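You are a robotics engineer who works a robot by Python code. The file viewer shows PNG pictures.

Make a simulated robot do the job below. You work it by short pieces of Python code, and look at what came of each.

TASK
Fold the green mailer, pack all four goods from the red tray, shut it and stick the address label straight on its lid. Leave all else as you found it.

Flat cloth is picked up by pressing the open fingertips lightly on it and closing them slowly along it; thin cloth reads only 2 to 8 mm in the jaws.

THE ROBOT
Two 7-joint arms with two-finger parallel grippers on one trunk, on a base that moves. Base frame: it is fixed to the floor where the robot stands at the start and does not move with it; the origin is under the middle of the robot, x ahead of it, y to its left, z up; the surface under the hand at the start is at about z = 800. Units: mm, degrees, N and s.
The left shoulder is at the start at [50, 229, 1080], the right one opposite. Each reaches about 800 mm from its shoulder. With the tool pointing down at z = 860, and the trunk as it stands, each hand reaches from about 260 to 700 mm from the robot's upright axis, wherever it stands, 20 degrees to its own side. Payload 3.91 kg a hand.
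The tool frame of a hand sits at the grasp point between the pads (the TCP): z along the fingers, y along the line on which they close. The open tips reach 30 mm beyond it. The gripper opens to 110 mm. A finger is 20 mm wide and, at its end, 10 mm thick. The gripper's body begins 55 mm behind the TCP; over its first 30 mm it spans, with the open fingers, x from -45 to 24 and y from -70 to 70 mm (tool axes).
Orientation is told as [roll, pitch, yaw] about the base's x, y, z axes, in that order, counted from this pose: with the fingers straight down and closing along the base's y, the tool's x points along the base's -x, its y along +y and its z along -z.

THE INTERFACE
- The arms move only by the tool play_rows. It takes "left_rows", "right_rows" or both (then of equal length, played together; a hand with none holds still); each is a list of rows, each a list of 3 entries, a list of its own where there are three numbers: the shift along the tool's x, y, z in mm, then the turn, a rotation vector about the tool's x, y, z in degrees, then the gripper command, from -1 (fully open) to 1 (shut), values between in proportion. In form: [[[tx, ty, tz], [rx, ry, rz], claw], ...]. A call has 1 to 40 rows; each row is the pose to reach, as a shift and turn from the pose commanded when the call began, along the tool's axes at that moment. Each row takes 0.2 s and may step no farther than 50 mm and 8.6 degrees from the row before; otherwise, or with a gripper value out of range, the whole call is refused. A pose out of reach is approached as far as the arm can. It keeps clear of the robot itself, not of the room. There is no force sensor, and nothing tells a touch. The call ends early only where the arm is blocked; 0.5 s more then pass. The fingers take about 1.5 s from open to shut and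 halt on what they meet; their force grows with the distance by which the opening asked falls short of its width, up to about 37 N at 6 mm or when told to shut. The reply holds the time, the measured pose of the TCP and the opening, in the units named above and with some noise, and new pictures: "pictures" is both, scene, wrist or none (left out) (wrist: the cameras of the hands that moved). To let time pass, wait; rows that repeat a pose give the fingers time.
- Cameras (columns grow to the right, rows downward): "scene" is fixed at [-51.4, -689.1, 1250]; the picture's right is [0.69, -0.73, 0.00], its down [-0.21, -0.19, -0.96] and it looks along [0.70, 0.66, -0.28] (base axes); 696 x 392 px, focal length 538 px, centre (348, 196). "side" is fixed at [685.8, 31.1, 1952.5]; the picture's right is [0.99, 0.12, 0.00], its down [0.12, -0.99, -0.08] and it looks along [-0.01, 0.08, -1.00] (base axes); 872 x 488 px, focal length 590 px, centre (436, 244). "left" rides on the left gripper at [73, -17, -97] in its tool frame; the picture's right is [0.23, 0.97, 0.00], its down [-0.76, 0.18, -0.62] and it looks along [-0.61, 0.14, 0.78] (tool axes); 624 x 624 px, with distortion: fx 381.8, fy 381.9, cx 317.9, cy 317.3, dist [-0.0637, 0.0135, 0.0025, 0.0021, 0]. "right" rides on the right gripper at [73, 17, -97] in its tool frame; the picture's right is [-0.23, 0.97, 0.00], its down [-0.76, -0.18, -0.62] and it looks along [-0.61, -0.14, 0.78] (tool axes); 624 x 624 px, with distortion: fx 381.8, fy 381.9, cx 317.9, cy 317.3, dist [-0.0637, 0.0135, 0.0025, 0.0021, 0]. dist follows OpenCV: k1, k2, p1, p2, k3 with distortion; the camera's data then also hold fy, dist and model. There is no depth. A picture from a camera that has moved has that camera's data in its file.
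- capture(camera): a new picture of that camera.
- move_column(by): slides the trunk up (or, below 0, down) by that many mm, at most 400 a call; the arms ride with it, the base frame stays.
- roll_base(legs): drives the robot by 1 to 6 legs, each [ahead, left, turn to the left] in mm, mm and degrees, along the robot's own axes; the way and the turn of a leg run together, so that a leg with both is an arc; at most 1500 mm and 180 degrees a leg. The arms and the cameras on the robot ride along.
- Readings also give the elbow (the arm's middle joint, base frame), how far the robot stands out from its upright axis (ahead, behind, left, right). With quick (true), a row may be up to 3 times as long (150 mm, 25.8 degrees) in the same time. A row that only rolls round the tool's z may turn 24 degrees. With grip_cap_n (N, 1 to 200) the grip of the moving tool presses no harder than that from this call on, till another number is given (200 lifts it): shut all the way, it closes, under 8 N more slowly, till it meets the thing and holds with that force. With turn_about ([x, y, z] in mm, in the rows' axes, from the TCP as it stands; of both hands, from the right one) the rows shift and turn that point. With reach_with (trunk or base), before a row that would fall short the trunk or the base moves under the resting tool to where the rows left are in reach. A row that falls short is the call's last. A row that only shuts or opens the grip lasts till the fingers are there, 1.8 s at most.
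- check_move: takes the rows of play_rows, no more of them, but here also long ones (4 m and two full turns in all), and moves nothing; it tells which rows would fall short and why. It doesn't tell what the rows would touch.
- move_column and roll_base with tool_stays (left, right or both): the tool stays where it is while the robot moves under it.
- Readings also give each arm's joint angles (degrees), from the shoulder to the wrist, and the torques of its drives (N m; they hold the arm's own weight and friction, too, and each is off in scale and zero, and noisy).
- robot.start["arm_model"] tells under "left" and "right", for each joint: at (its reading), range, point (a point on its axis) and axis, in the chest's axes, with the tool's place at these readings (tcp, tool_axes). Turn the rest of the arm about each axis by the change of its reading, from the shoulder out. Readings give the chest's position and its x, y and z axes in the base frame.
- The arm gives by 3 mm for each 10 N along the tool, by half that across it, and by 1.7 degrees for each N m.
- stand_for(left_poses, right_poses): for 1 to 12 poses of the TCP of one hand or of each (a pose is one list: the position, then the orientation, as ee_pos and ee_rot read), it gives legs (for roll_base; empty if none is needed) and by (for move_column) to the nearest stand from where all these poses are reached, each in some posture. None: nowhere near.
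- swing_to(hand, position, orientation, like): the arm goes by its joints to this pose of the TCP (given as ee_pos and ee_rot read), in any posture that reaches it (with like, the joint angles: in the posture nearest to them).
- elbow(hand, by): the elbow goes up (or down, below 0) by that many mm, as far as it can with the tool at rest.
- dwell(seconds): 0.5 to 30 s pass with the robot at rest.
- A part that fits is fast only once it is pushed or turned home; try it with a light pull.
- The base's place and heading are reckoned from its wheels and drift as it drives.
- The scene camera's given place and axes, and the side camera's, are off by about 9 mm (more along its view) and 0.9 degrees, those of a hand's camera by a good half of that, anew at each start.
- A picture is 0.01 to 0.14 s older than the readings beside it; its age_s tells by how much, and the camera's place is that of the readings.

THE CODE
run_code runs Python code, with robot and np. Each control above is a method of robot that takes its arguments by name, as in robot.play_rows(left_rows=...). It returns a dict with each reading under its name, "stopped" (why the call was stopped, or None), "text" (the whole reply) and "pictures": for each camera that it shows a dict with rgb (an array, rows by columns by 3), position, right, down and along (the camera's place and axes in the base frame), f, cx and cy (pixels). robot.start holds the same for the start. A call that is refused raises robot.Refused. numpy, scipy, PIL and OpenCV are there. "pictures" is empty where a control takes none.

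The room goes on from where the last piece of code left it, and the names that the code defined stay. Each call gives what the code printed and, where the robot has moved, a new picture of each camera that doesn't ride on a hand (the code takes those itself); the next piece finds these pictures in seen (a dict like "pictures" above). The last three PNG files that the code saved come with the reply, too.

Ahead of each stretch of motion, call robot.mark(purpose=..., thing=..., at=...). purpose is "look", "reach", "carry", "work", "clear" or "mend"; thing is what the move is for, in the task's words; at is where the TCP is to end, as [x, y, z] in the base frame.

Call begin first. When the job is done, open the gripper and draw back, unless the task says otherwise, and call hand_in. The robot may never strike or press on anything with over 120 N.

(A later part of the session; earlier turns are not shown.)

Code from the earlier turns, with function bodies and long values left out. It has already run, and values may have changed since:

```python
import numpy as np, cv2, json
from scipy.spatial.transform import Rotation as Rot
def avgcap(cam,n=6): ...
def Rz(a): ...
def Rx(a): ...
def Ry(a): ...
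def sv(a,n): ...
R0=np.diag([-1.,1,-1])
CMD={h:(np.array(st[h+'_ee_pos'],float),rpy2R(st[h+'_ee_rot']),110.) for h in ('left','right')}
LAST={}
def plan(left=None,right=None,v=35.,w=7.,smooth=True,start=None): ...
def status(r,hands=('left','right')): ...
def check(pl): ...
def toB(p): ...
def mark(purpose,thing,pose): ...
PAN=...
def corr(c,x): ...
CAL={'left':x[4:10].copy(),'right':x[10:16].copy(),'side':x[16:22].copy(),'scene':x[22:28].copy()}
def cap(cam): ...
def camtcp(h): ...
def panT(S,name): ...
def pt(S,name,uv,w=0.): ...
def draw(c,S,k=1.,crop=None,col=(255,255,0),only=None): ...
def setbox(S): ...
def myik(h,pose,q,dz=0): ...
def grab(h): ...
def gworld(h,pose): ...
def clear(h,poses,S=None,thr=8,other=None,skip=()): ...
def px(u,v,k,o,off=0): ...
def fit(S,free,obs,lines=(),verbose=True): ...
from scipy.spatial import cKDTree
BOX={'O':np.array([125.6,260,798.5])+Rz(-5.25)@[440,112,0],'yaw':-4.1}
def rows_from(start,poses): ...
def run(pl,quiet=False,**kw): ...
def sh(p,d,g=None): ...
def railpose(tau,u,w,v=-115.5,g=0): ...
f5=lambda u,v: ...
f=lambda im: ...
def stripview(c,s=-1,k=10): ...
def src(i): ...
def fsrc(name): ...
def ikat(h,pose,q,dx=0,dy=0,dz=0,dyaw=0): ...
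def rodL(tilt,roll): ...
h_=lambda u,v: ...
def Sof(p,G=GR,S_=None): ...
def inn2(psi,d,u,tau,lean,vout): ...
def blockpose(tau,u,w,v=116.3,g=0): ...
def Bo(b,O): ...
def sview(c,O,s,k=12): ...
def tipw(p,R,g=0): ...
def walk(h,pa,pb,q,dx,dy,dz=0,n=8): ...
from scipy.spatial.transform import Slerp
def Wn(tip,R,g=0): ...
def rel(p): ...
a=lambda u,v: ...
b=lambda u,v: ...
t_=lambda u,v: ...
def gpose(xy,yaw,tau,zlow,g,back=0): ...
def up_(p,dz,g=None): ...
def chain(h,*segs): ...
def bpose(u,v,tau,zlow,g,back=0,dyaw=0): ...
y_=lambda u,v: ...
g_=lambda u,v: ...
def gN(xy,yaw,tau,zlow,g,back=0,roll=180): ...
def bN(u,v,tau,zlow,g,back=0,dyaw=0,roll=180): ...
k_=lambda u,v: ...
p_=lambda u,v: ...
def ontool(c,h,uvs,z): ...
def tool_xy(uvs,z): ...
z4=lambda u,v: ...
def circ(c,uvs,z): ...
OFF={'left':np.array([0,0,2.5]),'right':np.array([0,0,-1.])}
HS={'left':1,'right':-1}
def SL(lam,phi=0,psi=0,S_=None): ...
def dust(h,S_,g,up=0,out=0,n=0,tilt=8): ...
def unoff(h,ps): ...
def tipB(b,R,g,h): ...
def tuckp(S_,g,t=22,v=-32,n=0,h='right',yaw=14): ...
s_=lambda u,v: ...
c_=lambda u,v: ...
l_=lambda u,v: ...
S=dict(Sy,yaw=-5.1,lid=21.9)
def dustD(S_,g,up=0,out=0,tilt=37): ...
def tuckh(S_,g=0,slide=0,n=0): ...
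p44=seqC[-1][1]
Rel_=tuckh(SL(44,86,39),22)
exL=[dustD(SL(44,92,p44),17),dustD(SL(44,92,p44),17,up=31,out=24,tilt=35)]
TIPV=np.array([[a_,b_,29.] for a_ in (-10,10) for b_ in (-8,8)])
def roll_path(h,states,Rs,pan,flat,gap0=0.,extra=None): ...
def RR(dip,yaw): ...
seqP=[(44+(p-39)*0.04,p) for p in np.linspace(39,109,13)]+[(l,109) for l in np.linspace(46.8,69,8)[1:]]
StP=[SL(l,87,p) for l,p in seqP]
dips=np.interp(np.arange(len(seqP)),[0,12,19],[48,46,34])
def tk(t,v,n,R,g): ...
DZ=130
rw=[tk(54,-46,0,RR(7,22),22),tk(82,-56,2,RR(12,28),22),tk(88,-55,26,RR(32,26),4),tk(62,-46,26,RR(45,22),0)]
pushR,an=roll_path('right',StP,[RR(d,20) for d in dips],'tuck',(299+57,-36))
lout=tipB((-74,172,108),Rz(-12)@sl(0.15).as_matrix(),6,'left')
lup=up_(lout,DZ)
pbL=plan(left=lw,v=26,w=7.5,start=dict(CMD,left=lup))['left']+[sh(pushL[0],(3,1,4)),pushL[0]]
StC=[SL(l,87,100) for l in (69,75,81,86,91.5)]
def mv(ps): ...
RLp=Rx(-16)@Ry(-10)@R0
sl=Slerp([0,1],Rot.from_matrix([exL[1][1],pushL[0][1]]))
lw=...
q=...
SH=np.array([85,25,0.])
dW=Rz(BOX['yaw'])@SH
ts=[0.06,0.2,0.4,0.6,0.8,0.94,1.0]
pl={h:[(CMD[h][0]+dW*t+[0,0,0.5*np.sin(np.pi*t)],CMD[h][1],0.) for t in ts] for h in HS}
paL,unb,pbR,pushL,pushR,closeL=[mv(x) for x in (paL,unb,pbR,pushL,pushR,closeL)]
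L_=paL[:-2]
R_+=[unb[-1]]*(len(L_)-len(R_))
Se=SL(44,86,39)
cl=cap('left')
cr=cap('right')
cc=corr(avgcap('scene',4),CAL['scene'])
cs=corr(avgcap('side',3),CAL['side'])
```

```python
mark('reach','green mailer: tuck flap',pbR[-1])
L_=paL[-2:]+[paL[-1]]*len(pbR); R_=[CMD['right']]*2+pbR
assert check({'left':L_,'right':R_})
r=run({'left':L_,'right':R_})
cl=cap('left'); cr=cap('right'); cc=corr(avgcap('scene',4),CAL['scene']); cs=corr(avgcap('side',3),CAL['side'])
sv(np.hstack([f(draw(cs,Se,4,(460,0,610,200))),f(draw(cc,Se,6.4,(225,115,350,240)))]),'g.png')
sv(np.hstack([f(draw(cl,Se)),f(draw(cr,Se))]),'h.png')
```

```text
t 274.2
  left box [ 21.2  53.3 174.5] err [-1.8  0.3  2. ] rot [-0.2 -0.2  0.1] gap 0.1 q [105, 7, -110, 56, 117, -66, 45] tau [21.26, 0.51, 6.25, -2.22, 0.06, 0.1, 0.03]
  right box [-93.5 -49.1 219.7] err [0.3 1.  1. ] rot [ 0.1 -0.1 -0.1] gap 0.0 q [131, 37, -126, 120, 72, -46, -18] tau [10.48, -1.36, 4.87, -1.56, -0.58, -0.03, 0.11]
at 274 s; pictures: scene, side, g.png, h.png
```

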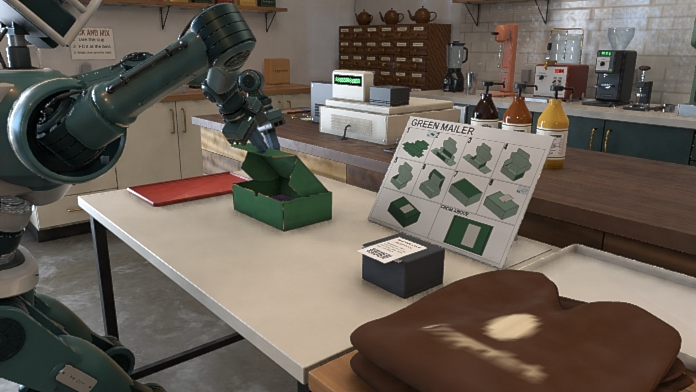

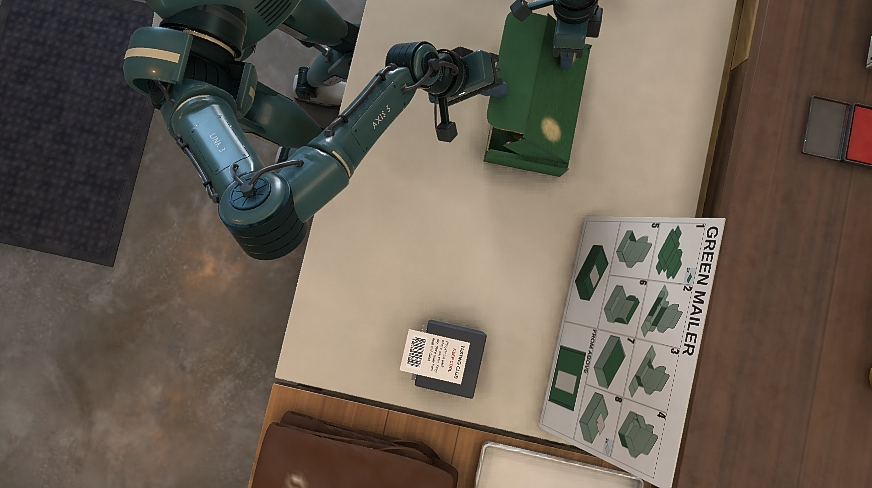

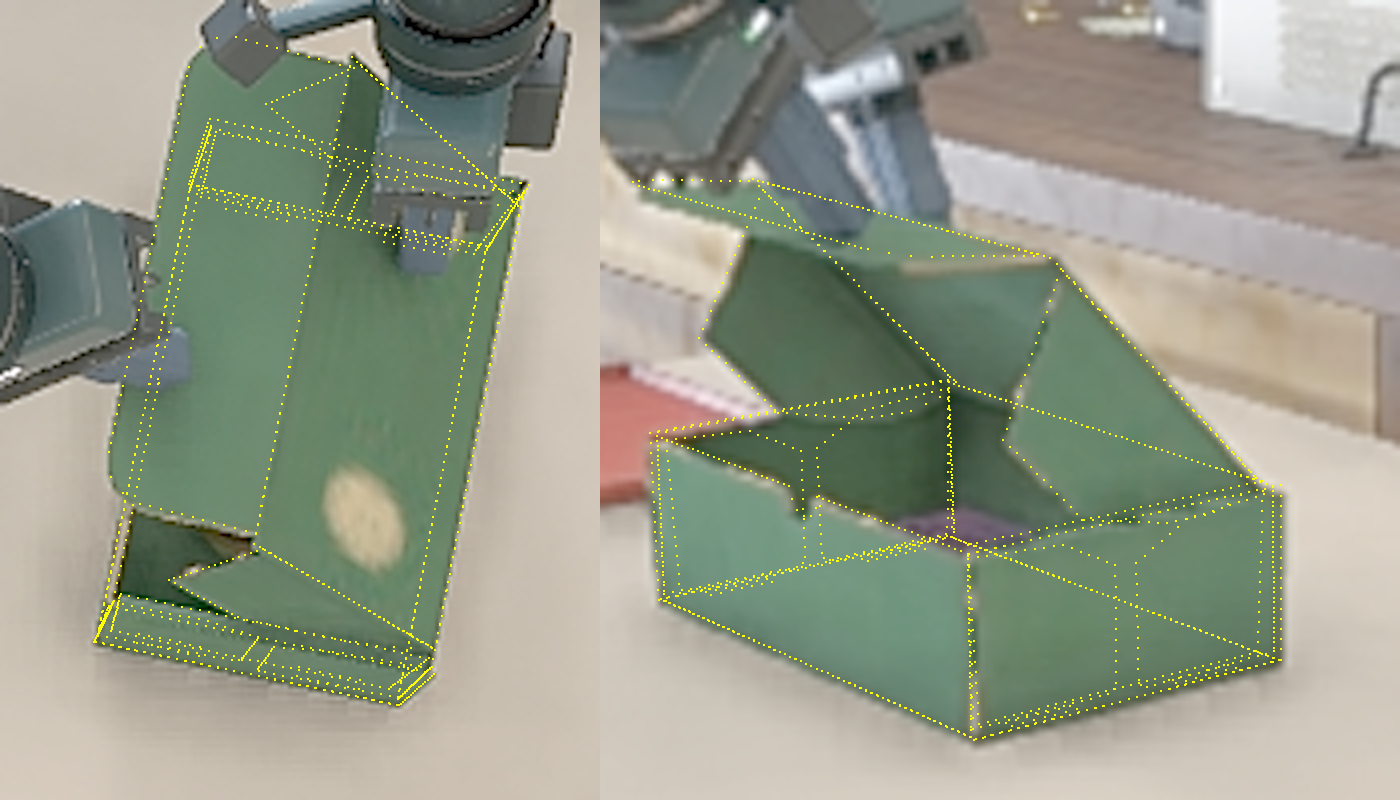

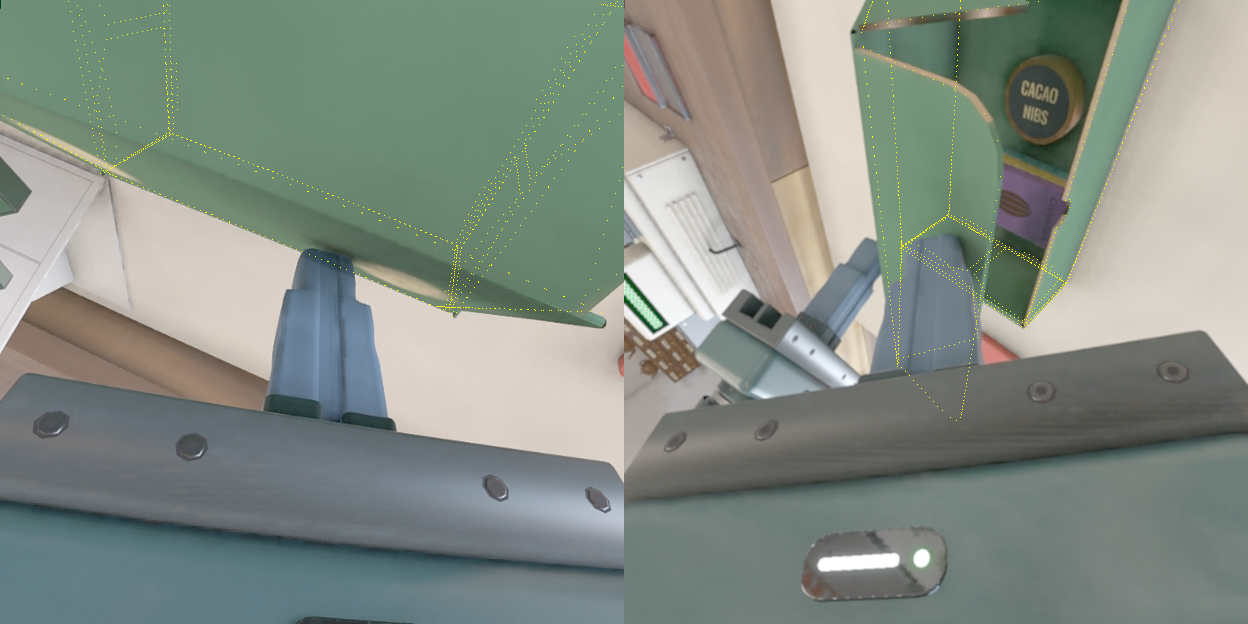

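```python
mark('work','green mailer: tuck flap',pushR[16])
pl={'left':pushL[1:17],'right':pushR[1:17]}; assert check(pl)
r=run(pl); print(seqP[16])
Se=SL(seqP[16][0],87,109)
cl=cap('left'); cr=cap('right'); cc=corr(avgcap('scene',4),CAL['scene']); cs=corr(avgcap('side',3),CAL['side'])
sv(np.hstack([f(draw(cs,Se,4,(460,0,610,200))),f(draw(cc,Se,6.4,(225,115,350,240)))]),'g.png')
sv(np.hstack([f(draw(cl,Se)),f(draw(cr,Se))]),'h.png')
```

```text
t 277.7
  left box [  7.8  53.9 156.6] err [-0.8  0.9  1.7] rot [-0.1 -0.2  0.1] gap 0.1 q [105, 9, -111, 62, 115, -62, 49] tau [22.2, 0.28, 7.3, -2.14, 0.07, 0.25, 0.02]
  right box [-91.3 -51.  131. ] err [-0.6  0.1  1.2] rot [-0.2 -0.2  0. ] gap 0.0 q [111, 40, -125, 124, 32, -50, 3] tau [11.99, -1.06, 5.24, -0.21, -0.61, -0.08, 0.05]
(np.float64(59.48571428571428), 109)
at 278 s; pictures: scene, side, g.png, h.png
```

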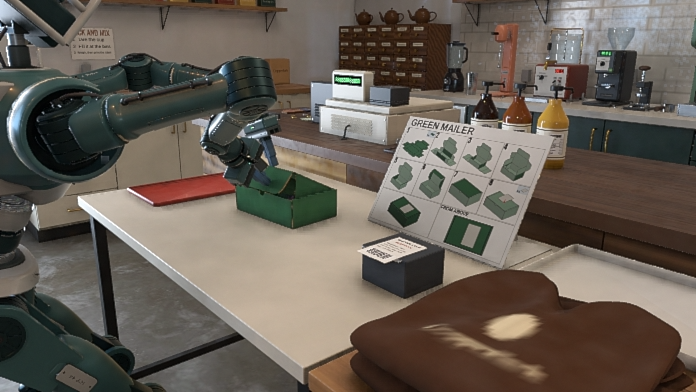

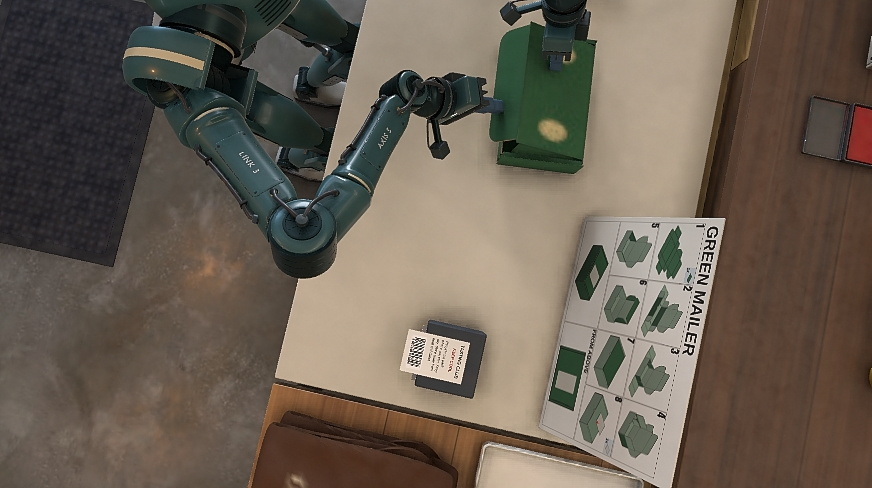

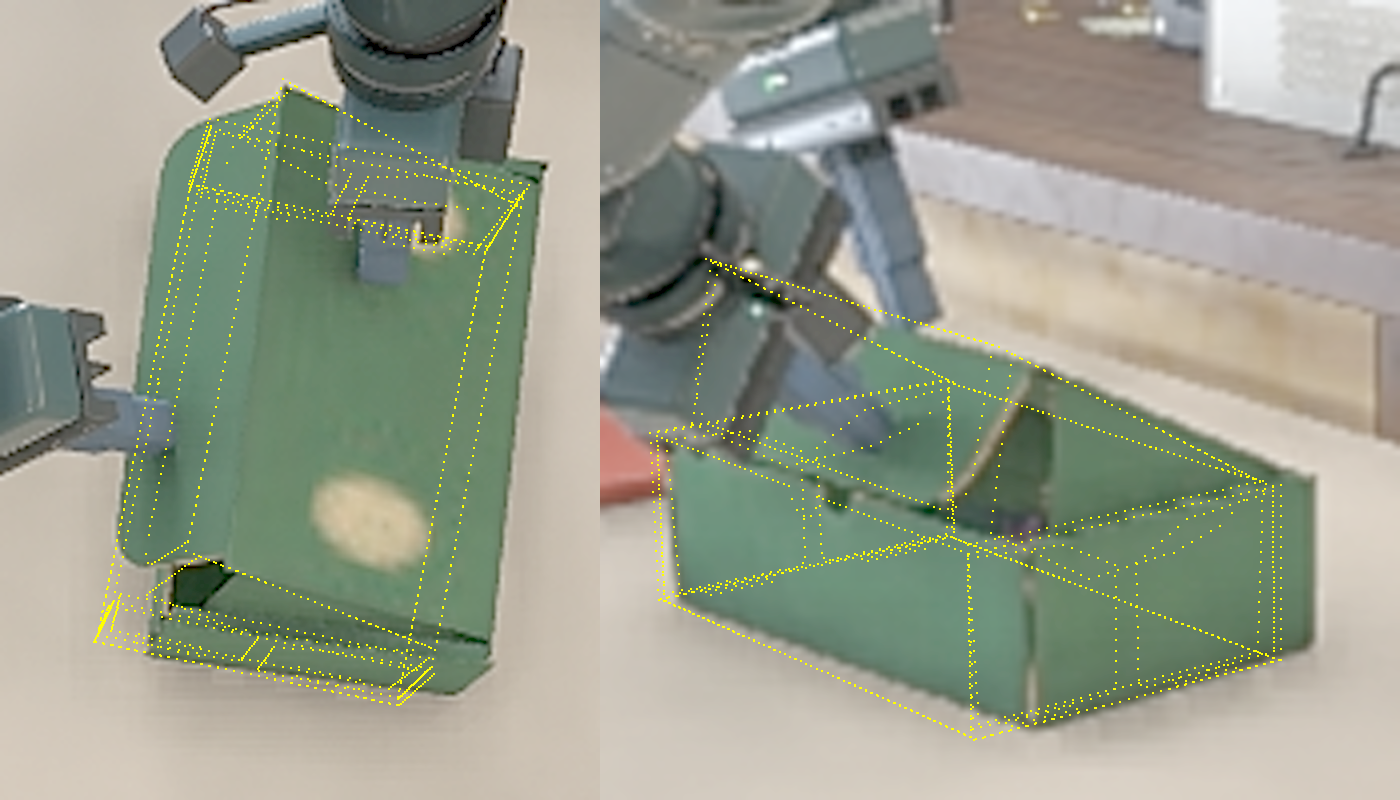

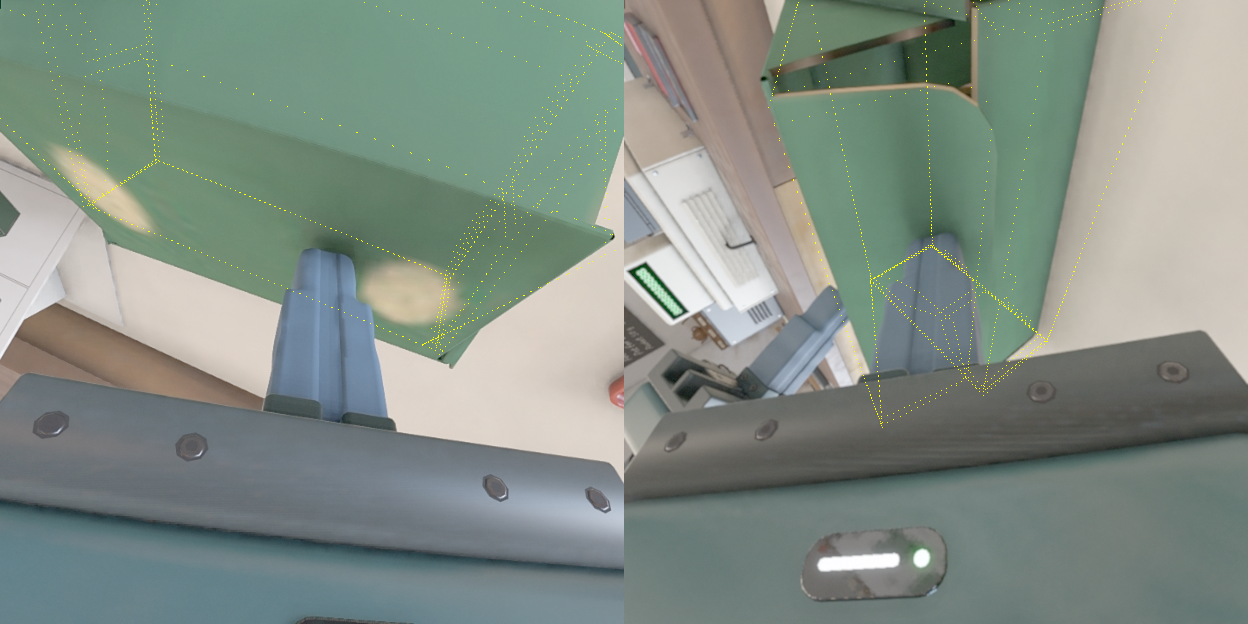

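```python
s_=lambda u,v:px(u,v,4,(460,0)); c_=lambda u,v:px(u,v,6.4,(225,115),600); r_=lambda u,v:(u-624,v)
ob=[(cs,'lid',(299,108),s_(287,87),-1),(cs,'lid',(299,-108),s_(230,568)),(cs,'lid',(150.5,-108),s_(490,643)),(cs,'base',(-76,-119.5),s_(148,657)),(cs,'sideL',(77,194.5),s_(546,163)),(cs,'base',(76,-119.5),s_(455,695)),(cs,'tuck',(367,-85),s_(118,530)),
(cc,'lid',(299,-108),c_(1043,368)),(cc,'base',(-76,-119.5),c_(1034,729)),(cc,'base',(76,-119.5),c_(1313,647)),(cc,'base',(-76,119.5),c_(677,596)),(cc,'tuck',(364,-95),c_(955,497)),(cc,'sideR',(77,-194.5),c_(1313,479)),
(cl,'sideL',(77,194.5),(453,367)),(cl,'lid',(299,108),(613,236),-1),(cl,'sideR',(77,-194.5),(108,243)),
(cr,'lid',(299,-108),r_(764,80)),(cr,'tuck',(299,-103.5),r_(773,97)),(cr,'tuck',(358,-100.5),r_(955,89)),(cr,'tuck',(364,-95),r_(977,104)),(cr,'tuck',(367,-85),r_(991,129)),(cr,'base',(-76,119.5),r_(1037,336))]
S0f=dict(SL(62,87,85)); S0f['x']+=20; S0f['yaw']+=4
Sx=fit(S0f,['x','y','yaw','lid','tuck','back'],ob)
sv(np.hstack([f(draw(cs,Sx,4,(460,0,610,200))),f(draw(cc,Sx,6.4,(225,115,350,240)))]),'g.png')
sv(np.hstack([f(draw(cl,Sx)),f(draw(cr,Sx))]),'h.png')
S=dict(Sx); setbox(S)
print('tuck tip',np.round(toB(pt(S,'tuck',(367,0))),1),'hinge',np.round(toB(pt(S,'lid',(299,0))),1))
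for h,pan in (('left','lid'),('right','tuck')):
    p_t,R_t=camtcp(h); Rp,t=panT(S,pan); Y=((p_t+TIPV@R_t.T)-t)@Rp; print(h,np.round(Y[np.argmax(Y[:,2])],1),np.round(toB(p_t+R_t@[0,0,30]),1))
```

```text
{'x': 868.3, 'y': 418.9, 'yaw': -0.2, 'lid': 62.6, 'tuck': 84.1, 'back': 90.2} res [0, -1, 1, -2, 1, -3, 0, -1, 0, 0, -1, -1, 6, 1, 0, -2, 0, -1, -1, -1, -1, 0, 0, 1, -1, -2, 1, 1, 0, 7, 0, 3, -1, 1, -4, 0, 11, -6, 8, -4, 3, 2, 4, -1]
tuck tip [-93.8   0.   88. ] hinge [-56.5   0.  145.3]
left [247.6  48.2  -0.4] [  0.1  39.9 124.4]
right [335.9 -50.7  -9.9] [-90.8 -42.1 114.2]
at 278 s; pictures: g.png, h.png
```

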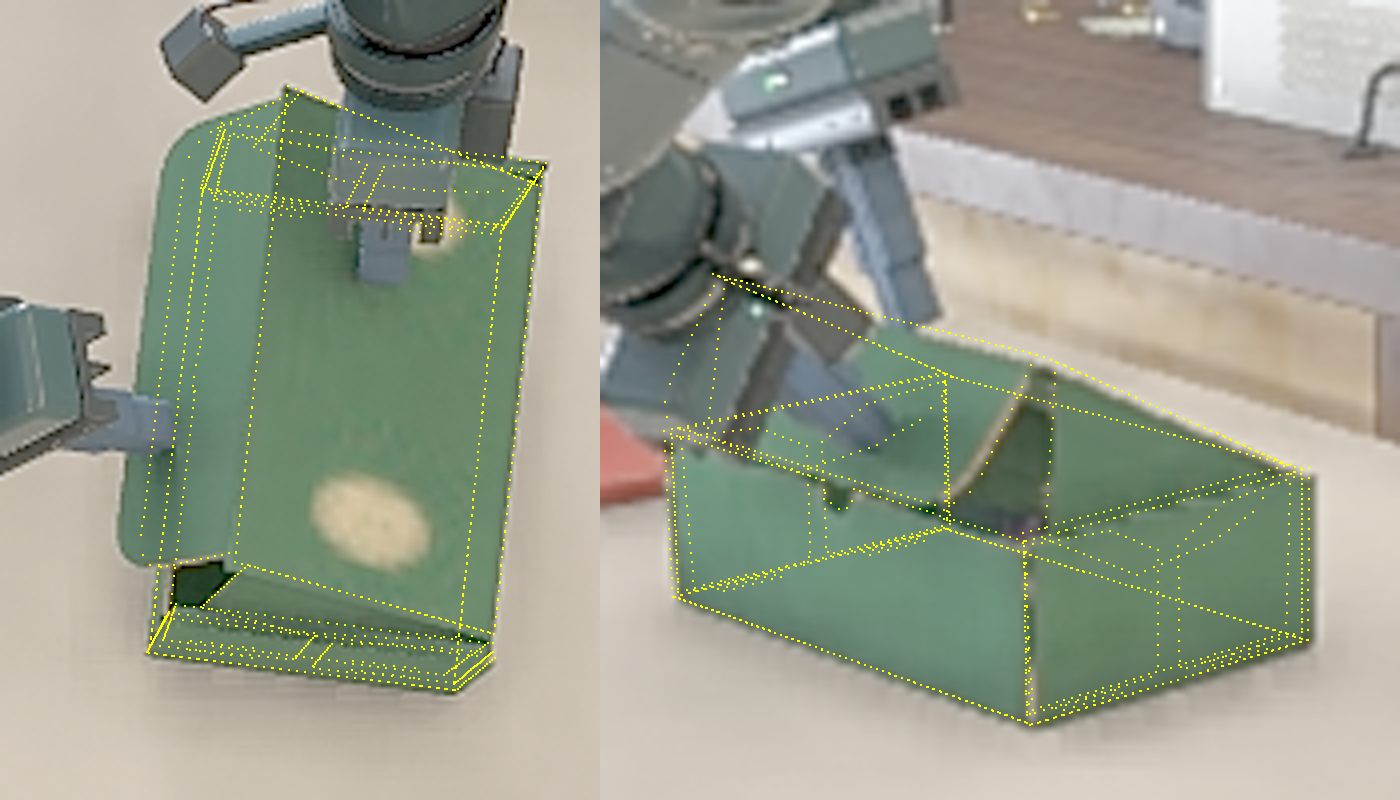

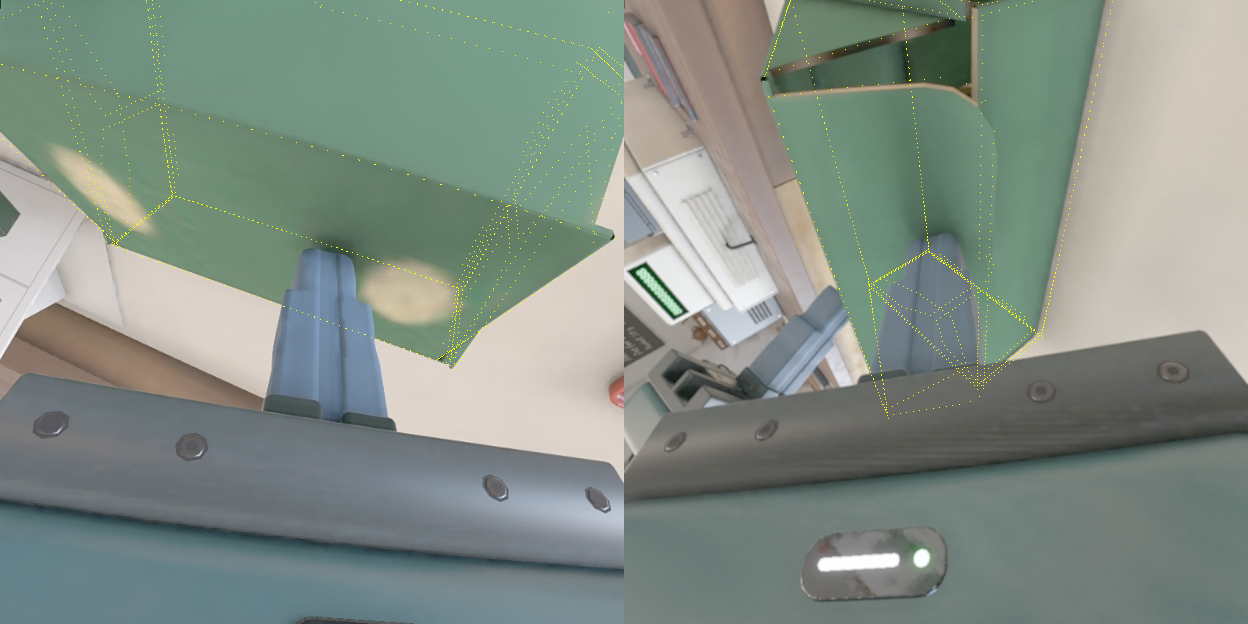

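```python
cr=corr(avgcap('right',4),CAL['right'])
sv(np.hstack([f(draw(cr,None,4,(120,0,400,180))),f(draw(cr,None,4,(330,200,510,380)))]),'h.png')
print(PAN['front'])
```

```text
[(-76, 116.5), (-150, 116.5), (np.float64(-150.0), np.float64(10.5)), (np.float64(-144.75), np.float64(9.093266739736606)), (np.float64(-140.9067332602634), np.float64(5.250000000000001)), (np.float64(-139.5), np.float64(6.429395695523604e-16)), (np.float64(-140.9067332602634), np.float64(-5.249999999999997)), (np.float64(-144.75), np.float64(-9.093266739736606)), (np.float64(-150.0), np.float64(-10.5)), (-150, -116.5), (-76, -116.5)]
at 278 s; pictures: h.png
```

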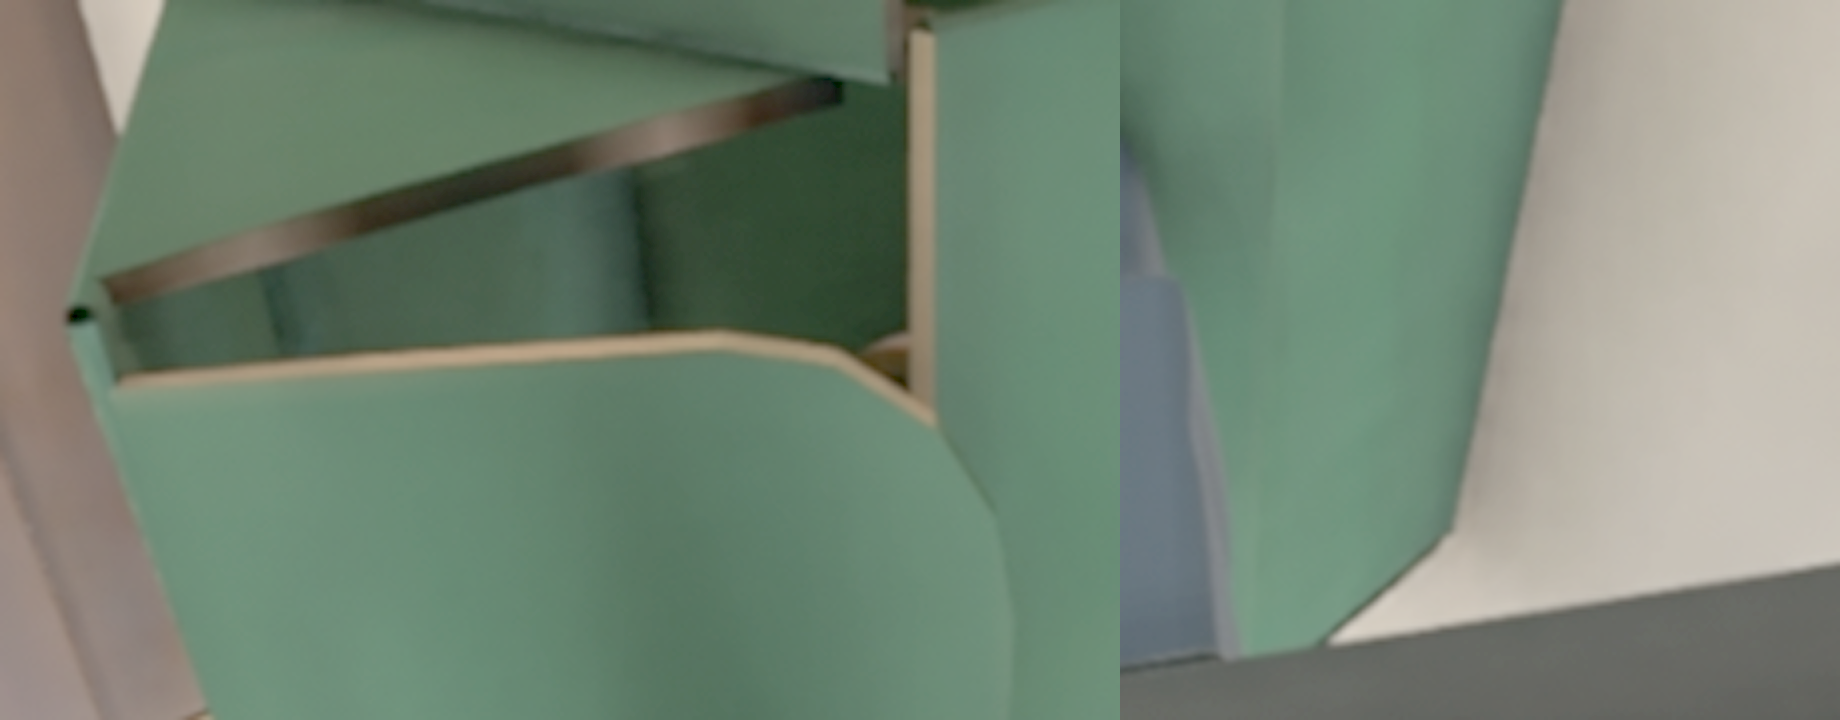

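```python
a_=lambda u,v:px(u,v,4,(120,0)); b_=lambda u,v:px(u,v,4,(330,200),1120)
ob=[(cs,'lid',(299,108),s_(287,87),-1),(cs,'lid',(299,-108),s_(230,568)),(cs,'lid',(150.5,-108),s_(490,643)),(cs,'base',(-76,-119.5),s_(148,657)),(cs,'sideL',(77,194.5),s_(546,163)),(cs,'base',(76,-119.5),s_(455,695)),
(cc,'lid',(299,-108),c_(1043,368)),(cc,'base',(-76,-119.5),c_(1034,729)),(cc,'base',(76,-119.5),c_(1313,647)),(cc,'base',(-76,119.5),c_(677,596)),
(cl,'sideL',(77,194.5),(453,367)),(cl,'lid',(299,108),(613,236),-1),(cl,'sideR',(77,-194.5),(108,243)),
(cr,'lid',(299,-108),a_(80,316)),(cr,'dustR',(270,-174),a_(842,90)),(cr,'front',(-150,-116.5),a_(922,32)),(cr,'base',(-77,120),b_(1453,533))]
ln=[(cr,'tuck',(299,-103.5),(345,-103.5),a_(130,383)),(cr,'tuck',(299,-103.5),(345,-103.5),a_(715,342)),(cr,'tuck',(367,-80),(367,80),b_(1278,10),-1.3),(cr,'tuck',(367,-80),(367,80),b_(1270,300),-1.3),(cs,'tuck',(367,-80),(367,80),s_(121,490),-1.3),(cs,'tuck',(367,-80),(367,80),s_(157,200),-1.3),(cs,'tuck',(367,-80),(367,80),s_(139,345),-1.3),(cr,'front',(-150,-116.5),(-150,0),a_(922,380))]
Sx=fit(dict(S,tuck=78),['x','y','z','yaw','lid','tuck','back','front'],ob,ln)
S=dict(Sx); setbox(S)
print('tuck tip',np.round(toB(pt(S,'tuck',(367,0))),1),'hinge',np.round(toB(pt(S,'lid',(299,0))),1),'wall top',np.round(toB(pt(S,'front',(-150,-20))),1))
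for h,pan in (('left','lid'),('right','tuck')):
    p_t,R_t=camtcp(h); Rp,t=panT(S,pan); Y=((p_t+TIPV@R_t.T)-t)@Rp; print(h,np.round(Y[np.argmax(Y[:,2])],1),np.round(toB(p_t+R_t@[0,0,30]),1),np.round(p_t-CMD[h][0],1))
```

```text
{'x': 869.1, 'y': 418.8, 'z': 800.2, 'yaw': -0.1, 'lid': 61.8, 'tuck': 74.1, 'back': 90.9, 'front': 92.9} res [0, 0, 1, -2, 1, -3, 1, -1, 0, 0, 0, -1, 0, -2, 0, -1, -1, -1, 0, 0, 0, 1, 0, 6, 1, 4, -1, 1, 5, -7, 0, -6, 5, 3, 0, 0, 3, 1, -1, 0, 0, 0]
tuck tip [-104.2    0.    95.4] hinge [-57.3   0.  145.1] wall top [-72.6 -20.1  76. ]
left [247.6  48.4  -0.7] [ -0.7  40.1 124.4] [-0.9  1.4 -2.2]
right [352.7 -53.   -2.2] [-91.6 -41.9 114.2] [-1.8 -0.1  3.3]
at 278 s; pictures: none, as the robot has not moved
```

```python
VW=-44; TT=48; AA=42
def surf(S_,pan,flat): return pt(S_,pan,flat)-panT(S_,pan)[0][:,2]*1.35
def wedge(S_,t=TT,a=AA,v=VW,dg=0,dip=None,g=None,yaw=0,n=0):
    P1=surf(S_,'tuck',(299+t,v))-panT(S_,'tuck')[0][:,2]*n; P2=surf(S_,'lid',(299-a,v)); d=Rz(-BOX['yaw'])@(P2-P1)
    dp=90-np.degrees(np.arctan2(d[2],d[0])) if dip is None else dip
    gg=np.linalg.norm(d)+dg if g is None else g
    R=Rz(BOX['yaw'])@RR(dp,yaw); sg=np.sign(R[2,1])
    return (P1+sg*R[:,1]*gg/2-R[:,2]*30+OFF['right']-[0,0,1.5],R,float(gg)),dp
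L3=S['lid']-90+S['back']; print(L3)
Sa=SL(L3,87,70)
w0,dp0=wedge(Sa); print(dp0,w0[2])
trans=[wedge(Sa,dip=d,g=g,yaw=y,n=n_)[0] for d,g,y,n_ in [(38,6,13,1.5),(36,20,11,1.5),(36,34,9,1.5),(37,48,7,1.3),(40,61,5,0.8),(46,72,4,0.3),(53,79,3,0),(60,81,2,0),(dp0-4,w0[2]+3,1,0)]]+[w0]
seqW=[(L3+(57-L3)*x,70+42*x) for x in np.linspace(0,1,9)[1:]]+[(l,112) for l in (60,63.5,67)]
StW=[SL(l,87,p) for l,p in seqW]; fold=[wedge(s_)[0] for s_ in StW]
print([(round(wedge(s_)[1]),round(wedge(s_)[0][2])) for s_ in StW])
print('tip',[np.round(toB(pt(s_,'tuck',(367,0)))[[0,2]]).tolist() for s_ in StW])
print(np.round(toB(CMD['right'][0]),1),np.round(toB(trans[0][0]),1))
print(clear('right',unoff('right',trans),Sa,5)); print(clear('right',unoff('right',fold),StW,8))
lh=sh(CMD['left'],(8,10,18))
def hd(a_,b_): return round(cKDTree(np.vstack(list(gworld('left',a_).values()))).query(np.vstack(list(gworld('right',b_).values())))[0].min())
print([hd(CMD['left'],p) for p in trans],[hd(lh,p) for p in fold],clear('left',unoff('left',[lh]),SL(57,87,112),30))
print(check({'right':trans+fold,'left':[CMD['left']]*10+[lh]*11}))
```

```text
62.65129818555514
79.73068864495919 75.71999085882959
[(78, 73), (75, 71), (73, 68), (71, 65), (69, 63), (66, 60), (64, 56), (62, 53), (59, 53), (55, 53), (52, 53)]
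tip [[-103.0, 97.0], [-98.0, 95.0], [-93.0, 93.0], [-87.0, 92.0], [-81.0, 91.0], [-75.0, 91.0], [-69.0, 90.0], [-63.0, 91.0], [-64.0, 84.0], [-64.0, 75.0], [-63.0, 67.0]]
[-112.4  -47.7  129.8] [-116.   -49.1  132.9]
f+/tuck -1@7[0-9]; f-/tuck -0@0[0-1]; f-/lid -1@9[8-9]
f+/tuck -1@0[0-10]; f-/lid -1@9[0-10]; f+/front 2@10[10-10]
[80, 77, 73, 68, 58, 49, 44, 35, 26, 21] [37, 39, 41, 41, 41, 41, 42, 42, 44, 49, 56] f+/lid 8@0[0-0]; f-/lid 10@0[0-0]
True
at 278 s; pictures: scene, side
```

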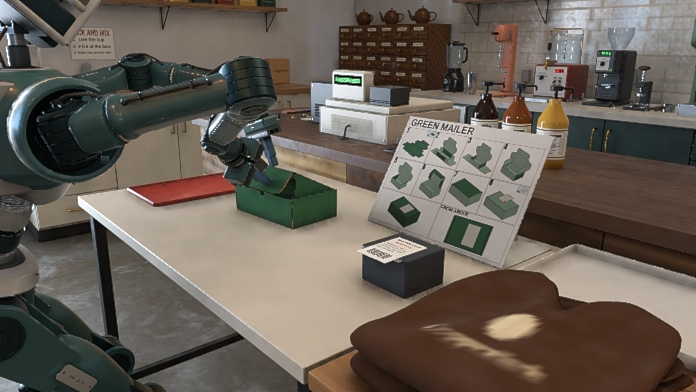

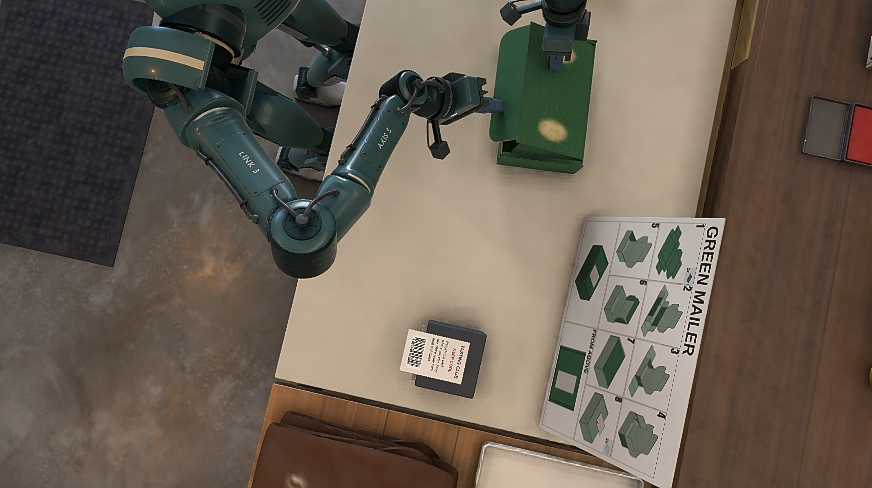

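```python
seqW=[(L3+(58-L3)*x,70+42*x) for x in np.linspace(0,1,7)[1:]]
StW=[SL(l,87,p) for l,p in seqW]; fold=[wedge(s_,dg=-0.3*(i+1))[0] for i,s_ in enumerate(StW)]
print([round(p[2],1) for p in fold])
mark('mend','green mailer: tuck flap',fold[-1])
lm=sh(CMD['left'],(3,4,8))
pl={'right':trans+fold+[fold[-1]],'left':[CMD['left']]*10+[lm]+[lh]*6}
r=run(pl)
Se=StW[-1]
cl=cap('left'); cr=cap('right'); cc=corr(avgcap('scene',4),CAL['scene']); cs=corr(avgcap('side',3),CAL['side'])
sv(np.hstack([f(draw(cs,Se,4,(470,0,620,200))),f(draw(cc,Se,6.4,(225,115,350,240)))]),'g.png')
sv(np.hstack([f(draw(cl,Se)),f(draw(cr,Se))]),'h.png')
```

```text
[72.3, 68.5, 64.6, 60.3, 55.9, 51.3]
Traceback (most recent call last):
  File "code157", line 7, in <module>
    r=run(pl)
  File "code51", line 18, in run
    r=robot.play_rows(**{h+'_rows':rows_from(CMD[h],pl[h][i:j]) for h in pl},**kw)
Refused: row 1 steps farther than a row can; nothing moved
at 280 s; pictures: scene, side
```

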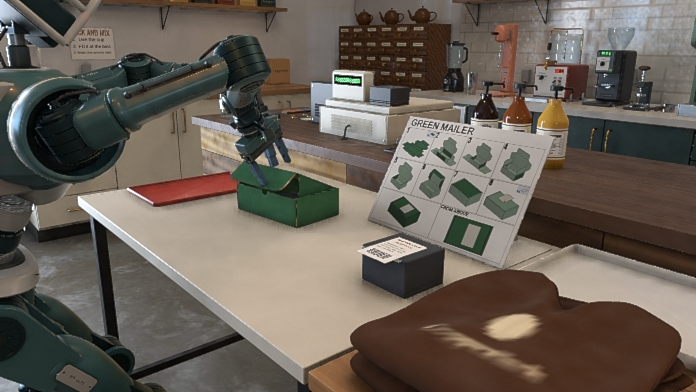

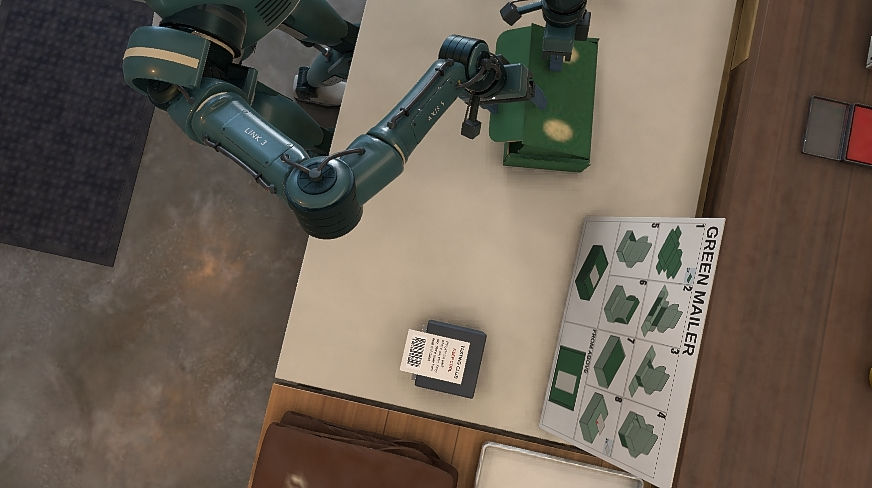

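```python
status(LAST['r'])
cl=cap('left'); cr=corr(avgcap('right',3),CAL['right']); cc=corr(avgcap('scene',4),CAL['scene']); cs=corr(avgcap('side',3),CAL['side'])
sv(np.hstack([f(draw(cs,None,4,(470,0,620,200))),f(draw(cc,None,6.4,(225,115,350,240)))]),'g.png')
sv(np.hstack([f(draw(cl,None)),f(draw(cr,None))]),'h.png')
```

```text
left box [ -5.2  47.9 156.8] err [-0.7  0.6  1.9] rot [-0.2 -0.2  0.1] gap 0.1 q [105, 9, -111, 62, 115, -62, 49] tau [21.74, 0.8, 7.2, -2.27, 0.07, 0.26, 0.03]
  right box [-74.2 -42.8 159.2] err [-0.5  0.7  2. ] rot [-0.2  0.1  0. ] gap 81.1 q [116, 28, -118, 103, 79, -58, -18] tau [12.89, -1.45, 6.05, -1.5, -0.5, 0.2, 0.07]
at 280 s; pictures: g.png, h.png
```

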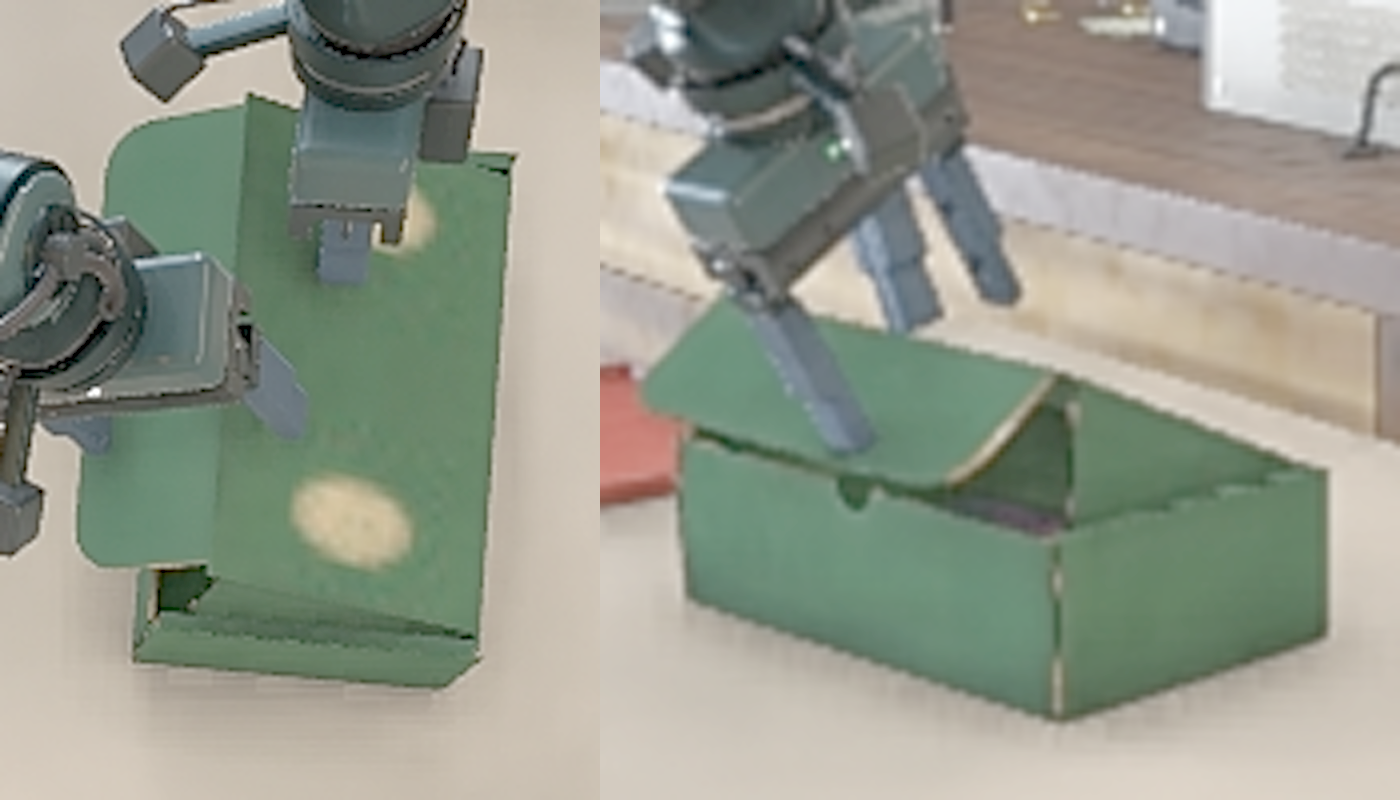

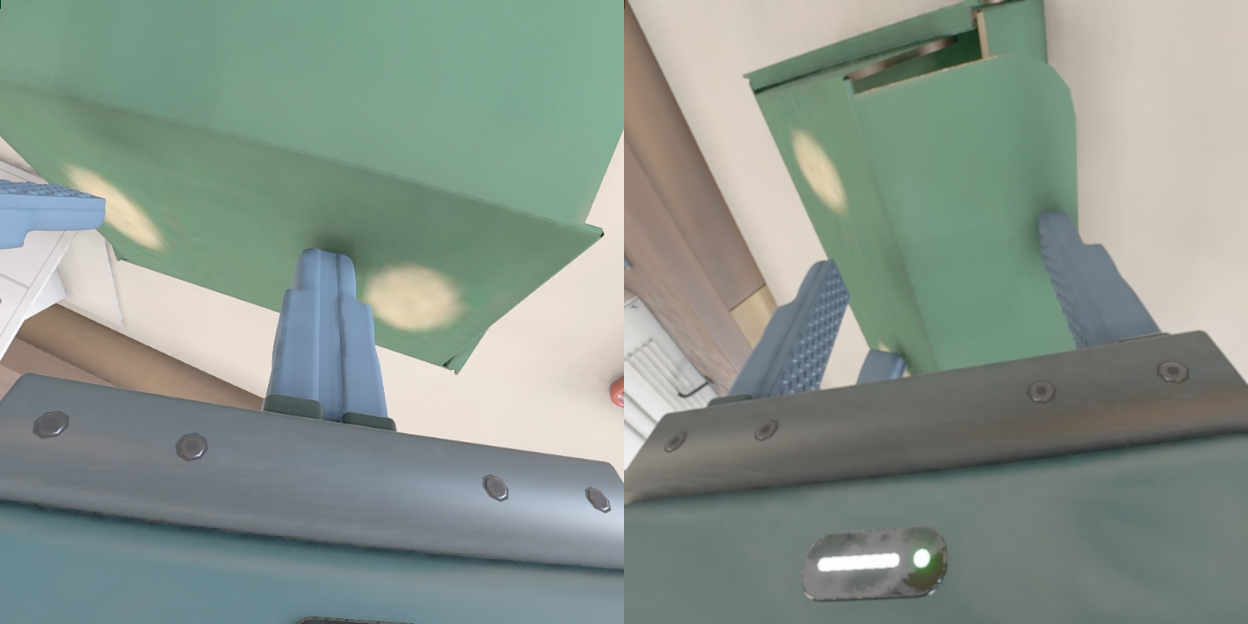

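```python
s_=lambda u,v:px(u,v,4,(470,0))
ob=[(cs,'lid',(299,108),s_(248,94),-1),(cs,'lid',(299,-108),s_(211,576)),(cs,'lid',(150.5,-108),s_(476,637)),(cs,'base',(-76,-119.5),s_(134,660)),(cs,'sideL',(77,194.5),s_(516,157)),(cs,'base',(76,-119.5),s_(447,688)),
(cc,'lid',(299,-108),c_(1068,379)),(cc,'base',(-76,-119.5),c_(1060,720)),(cc,'base',(76,-119.5),c_(1326,633)),(cc,'base',(-76,119.5),c_(688,597)),
(cl,'sideL',(77,194.5),(458,372)),(cl,'lid',(299,108),(603,234),-1),(cl,'sideR',(77,-194.5),(119,260)),
(cr,'lid',(299,-108),r_(847,78)),(cr,'front',(-150,-116.5),r_(980,14)),(cr,'sideR',(77,-194.5),r_(745,75))]
ln=[(cr,'tuck',(299,-103.5),(345,-103.5),r_(860,94)),(cr,'tuck',(299,-103.5),(345,-103.5),r_(995,56)),(cr,'tuck',(367,-80),(367,80),r_(1076,120),-1.3),(cr,'tuck',(367,-80),(367,80),r_(1078,220),-1.3),(cs,'tuck',(367,-80),(367,80),s_(78,510),-1.3),(cs,'tuck',(367,-80),(367,80),s_(104,190),-1.3),(cr,'front',(-150,-116.5),(-150,0),r_(986,55))]
Sx=fit(dict(S,tuck=66,lid=66,x=S['x']+10),['x','y','yaw','lid','tuck','back','front'],ob,ln)
S=dict(Sx); setbox(S)
print('tuck tip',np.round(toB(pt(S,'tuck',(367,0))),1),'hinge',np.round(toB(pt(S,'lid',(299,0))),1),'wall top',np.round(toB(pt(S,'front',(-150,-20))),1))
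p_t,R_t=camtcp('left'); Rp,t=panT(S,'lid'); Y=((p_t+TIPV@R_t.T)-t)@Rp; print(np.round(Y[np.argmax(Y[:,2])],1))
p_t,R_t=camtcp('right'); sg=np.sign(R_t[2,1]); Rp,t=panT(S,'tuck'); print(np.round((p_t+R_t@[0,-sg*40.5,30]-t)@Rp,1),np.round(p_t-CMD['right'][0],1))
sv(np.hstack([f(draw(cl,S)),f(draw(cr,S))]),'h.png')
```

```text
{'x': 876.5, 'y': 420.1, 'yaw': 1.8, 'lid': 64.0, 'tuck': 62.4, 'back': 90.8, 'front': 91.6} res [0, 0, 0, -2, 0, -2, 0, -1, -1, 0, -2, -1, -1, -2, 0, 0, -1, 0, -1, 0, 0, 2, 0, 1, -1, 1, 1, 1, -1, -5, 1, 1, 1, 1, 0, 1, -1, -1, 0]
tuck tip [-114.1    0.    98.9] hinge [-59.6   0.  140.2] wall top [-74.3 -20.1  76. ]
[252.9  47.3  -1.7]
[352.1 -41.4  -5.4] [-1.2  0.7  2.3]
at 280 s; pictures: h.png
```

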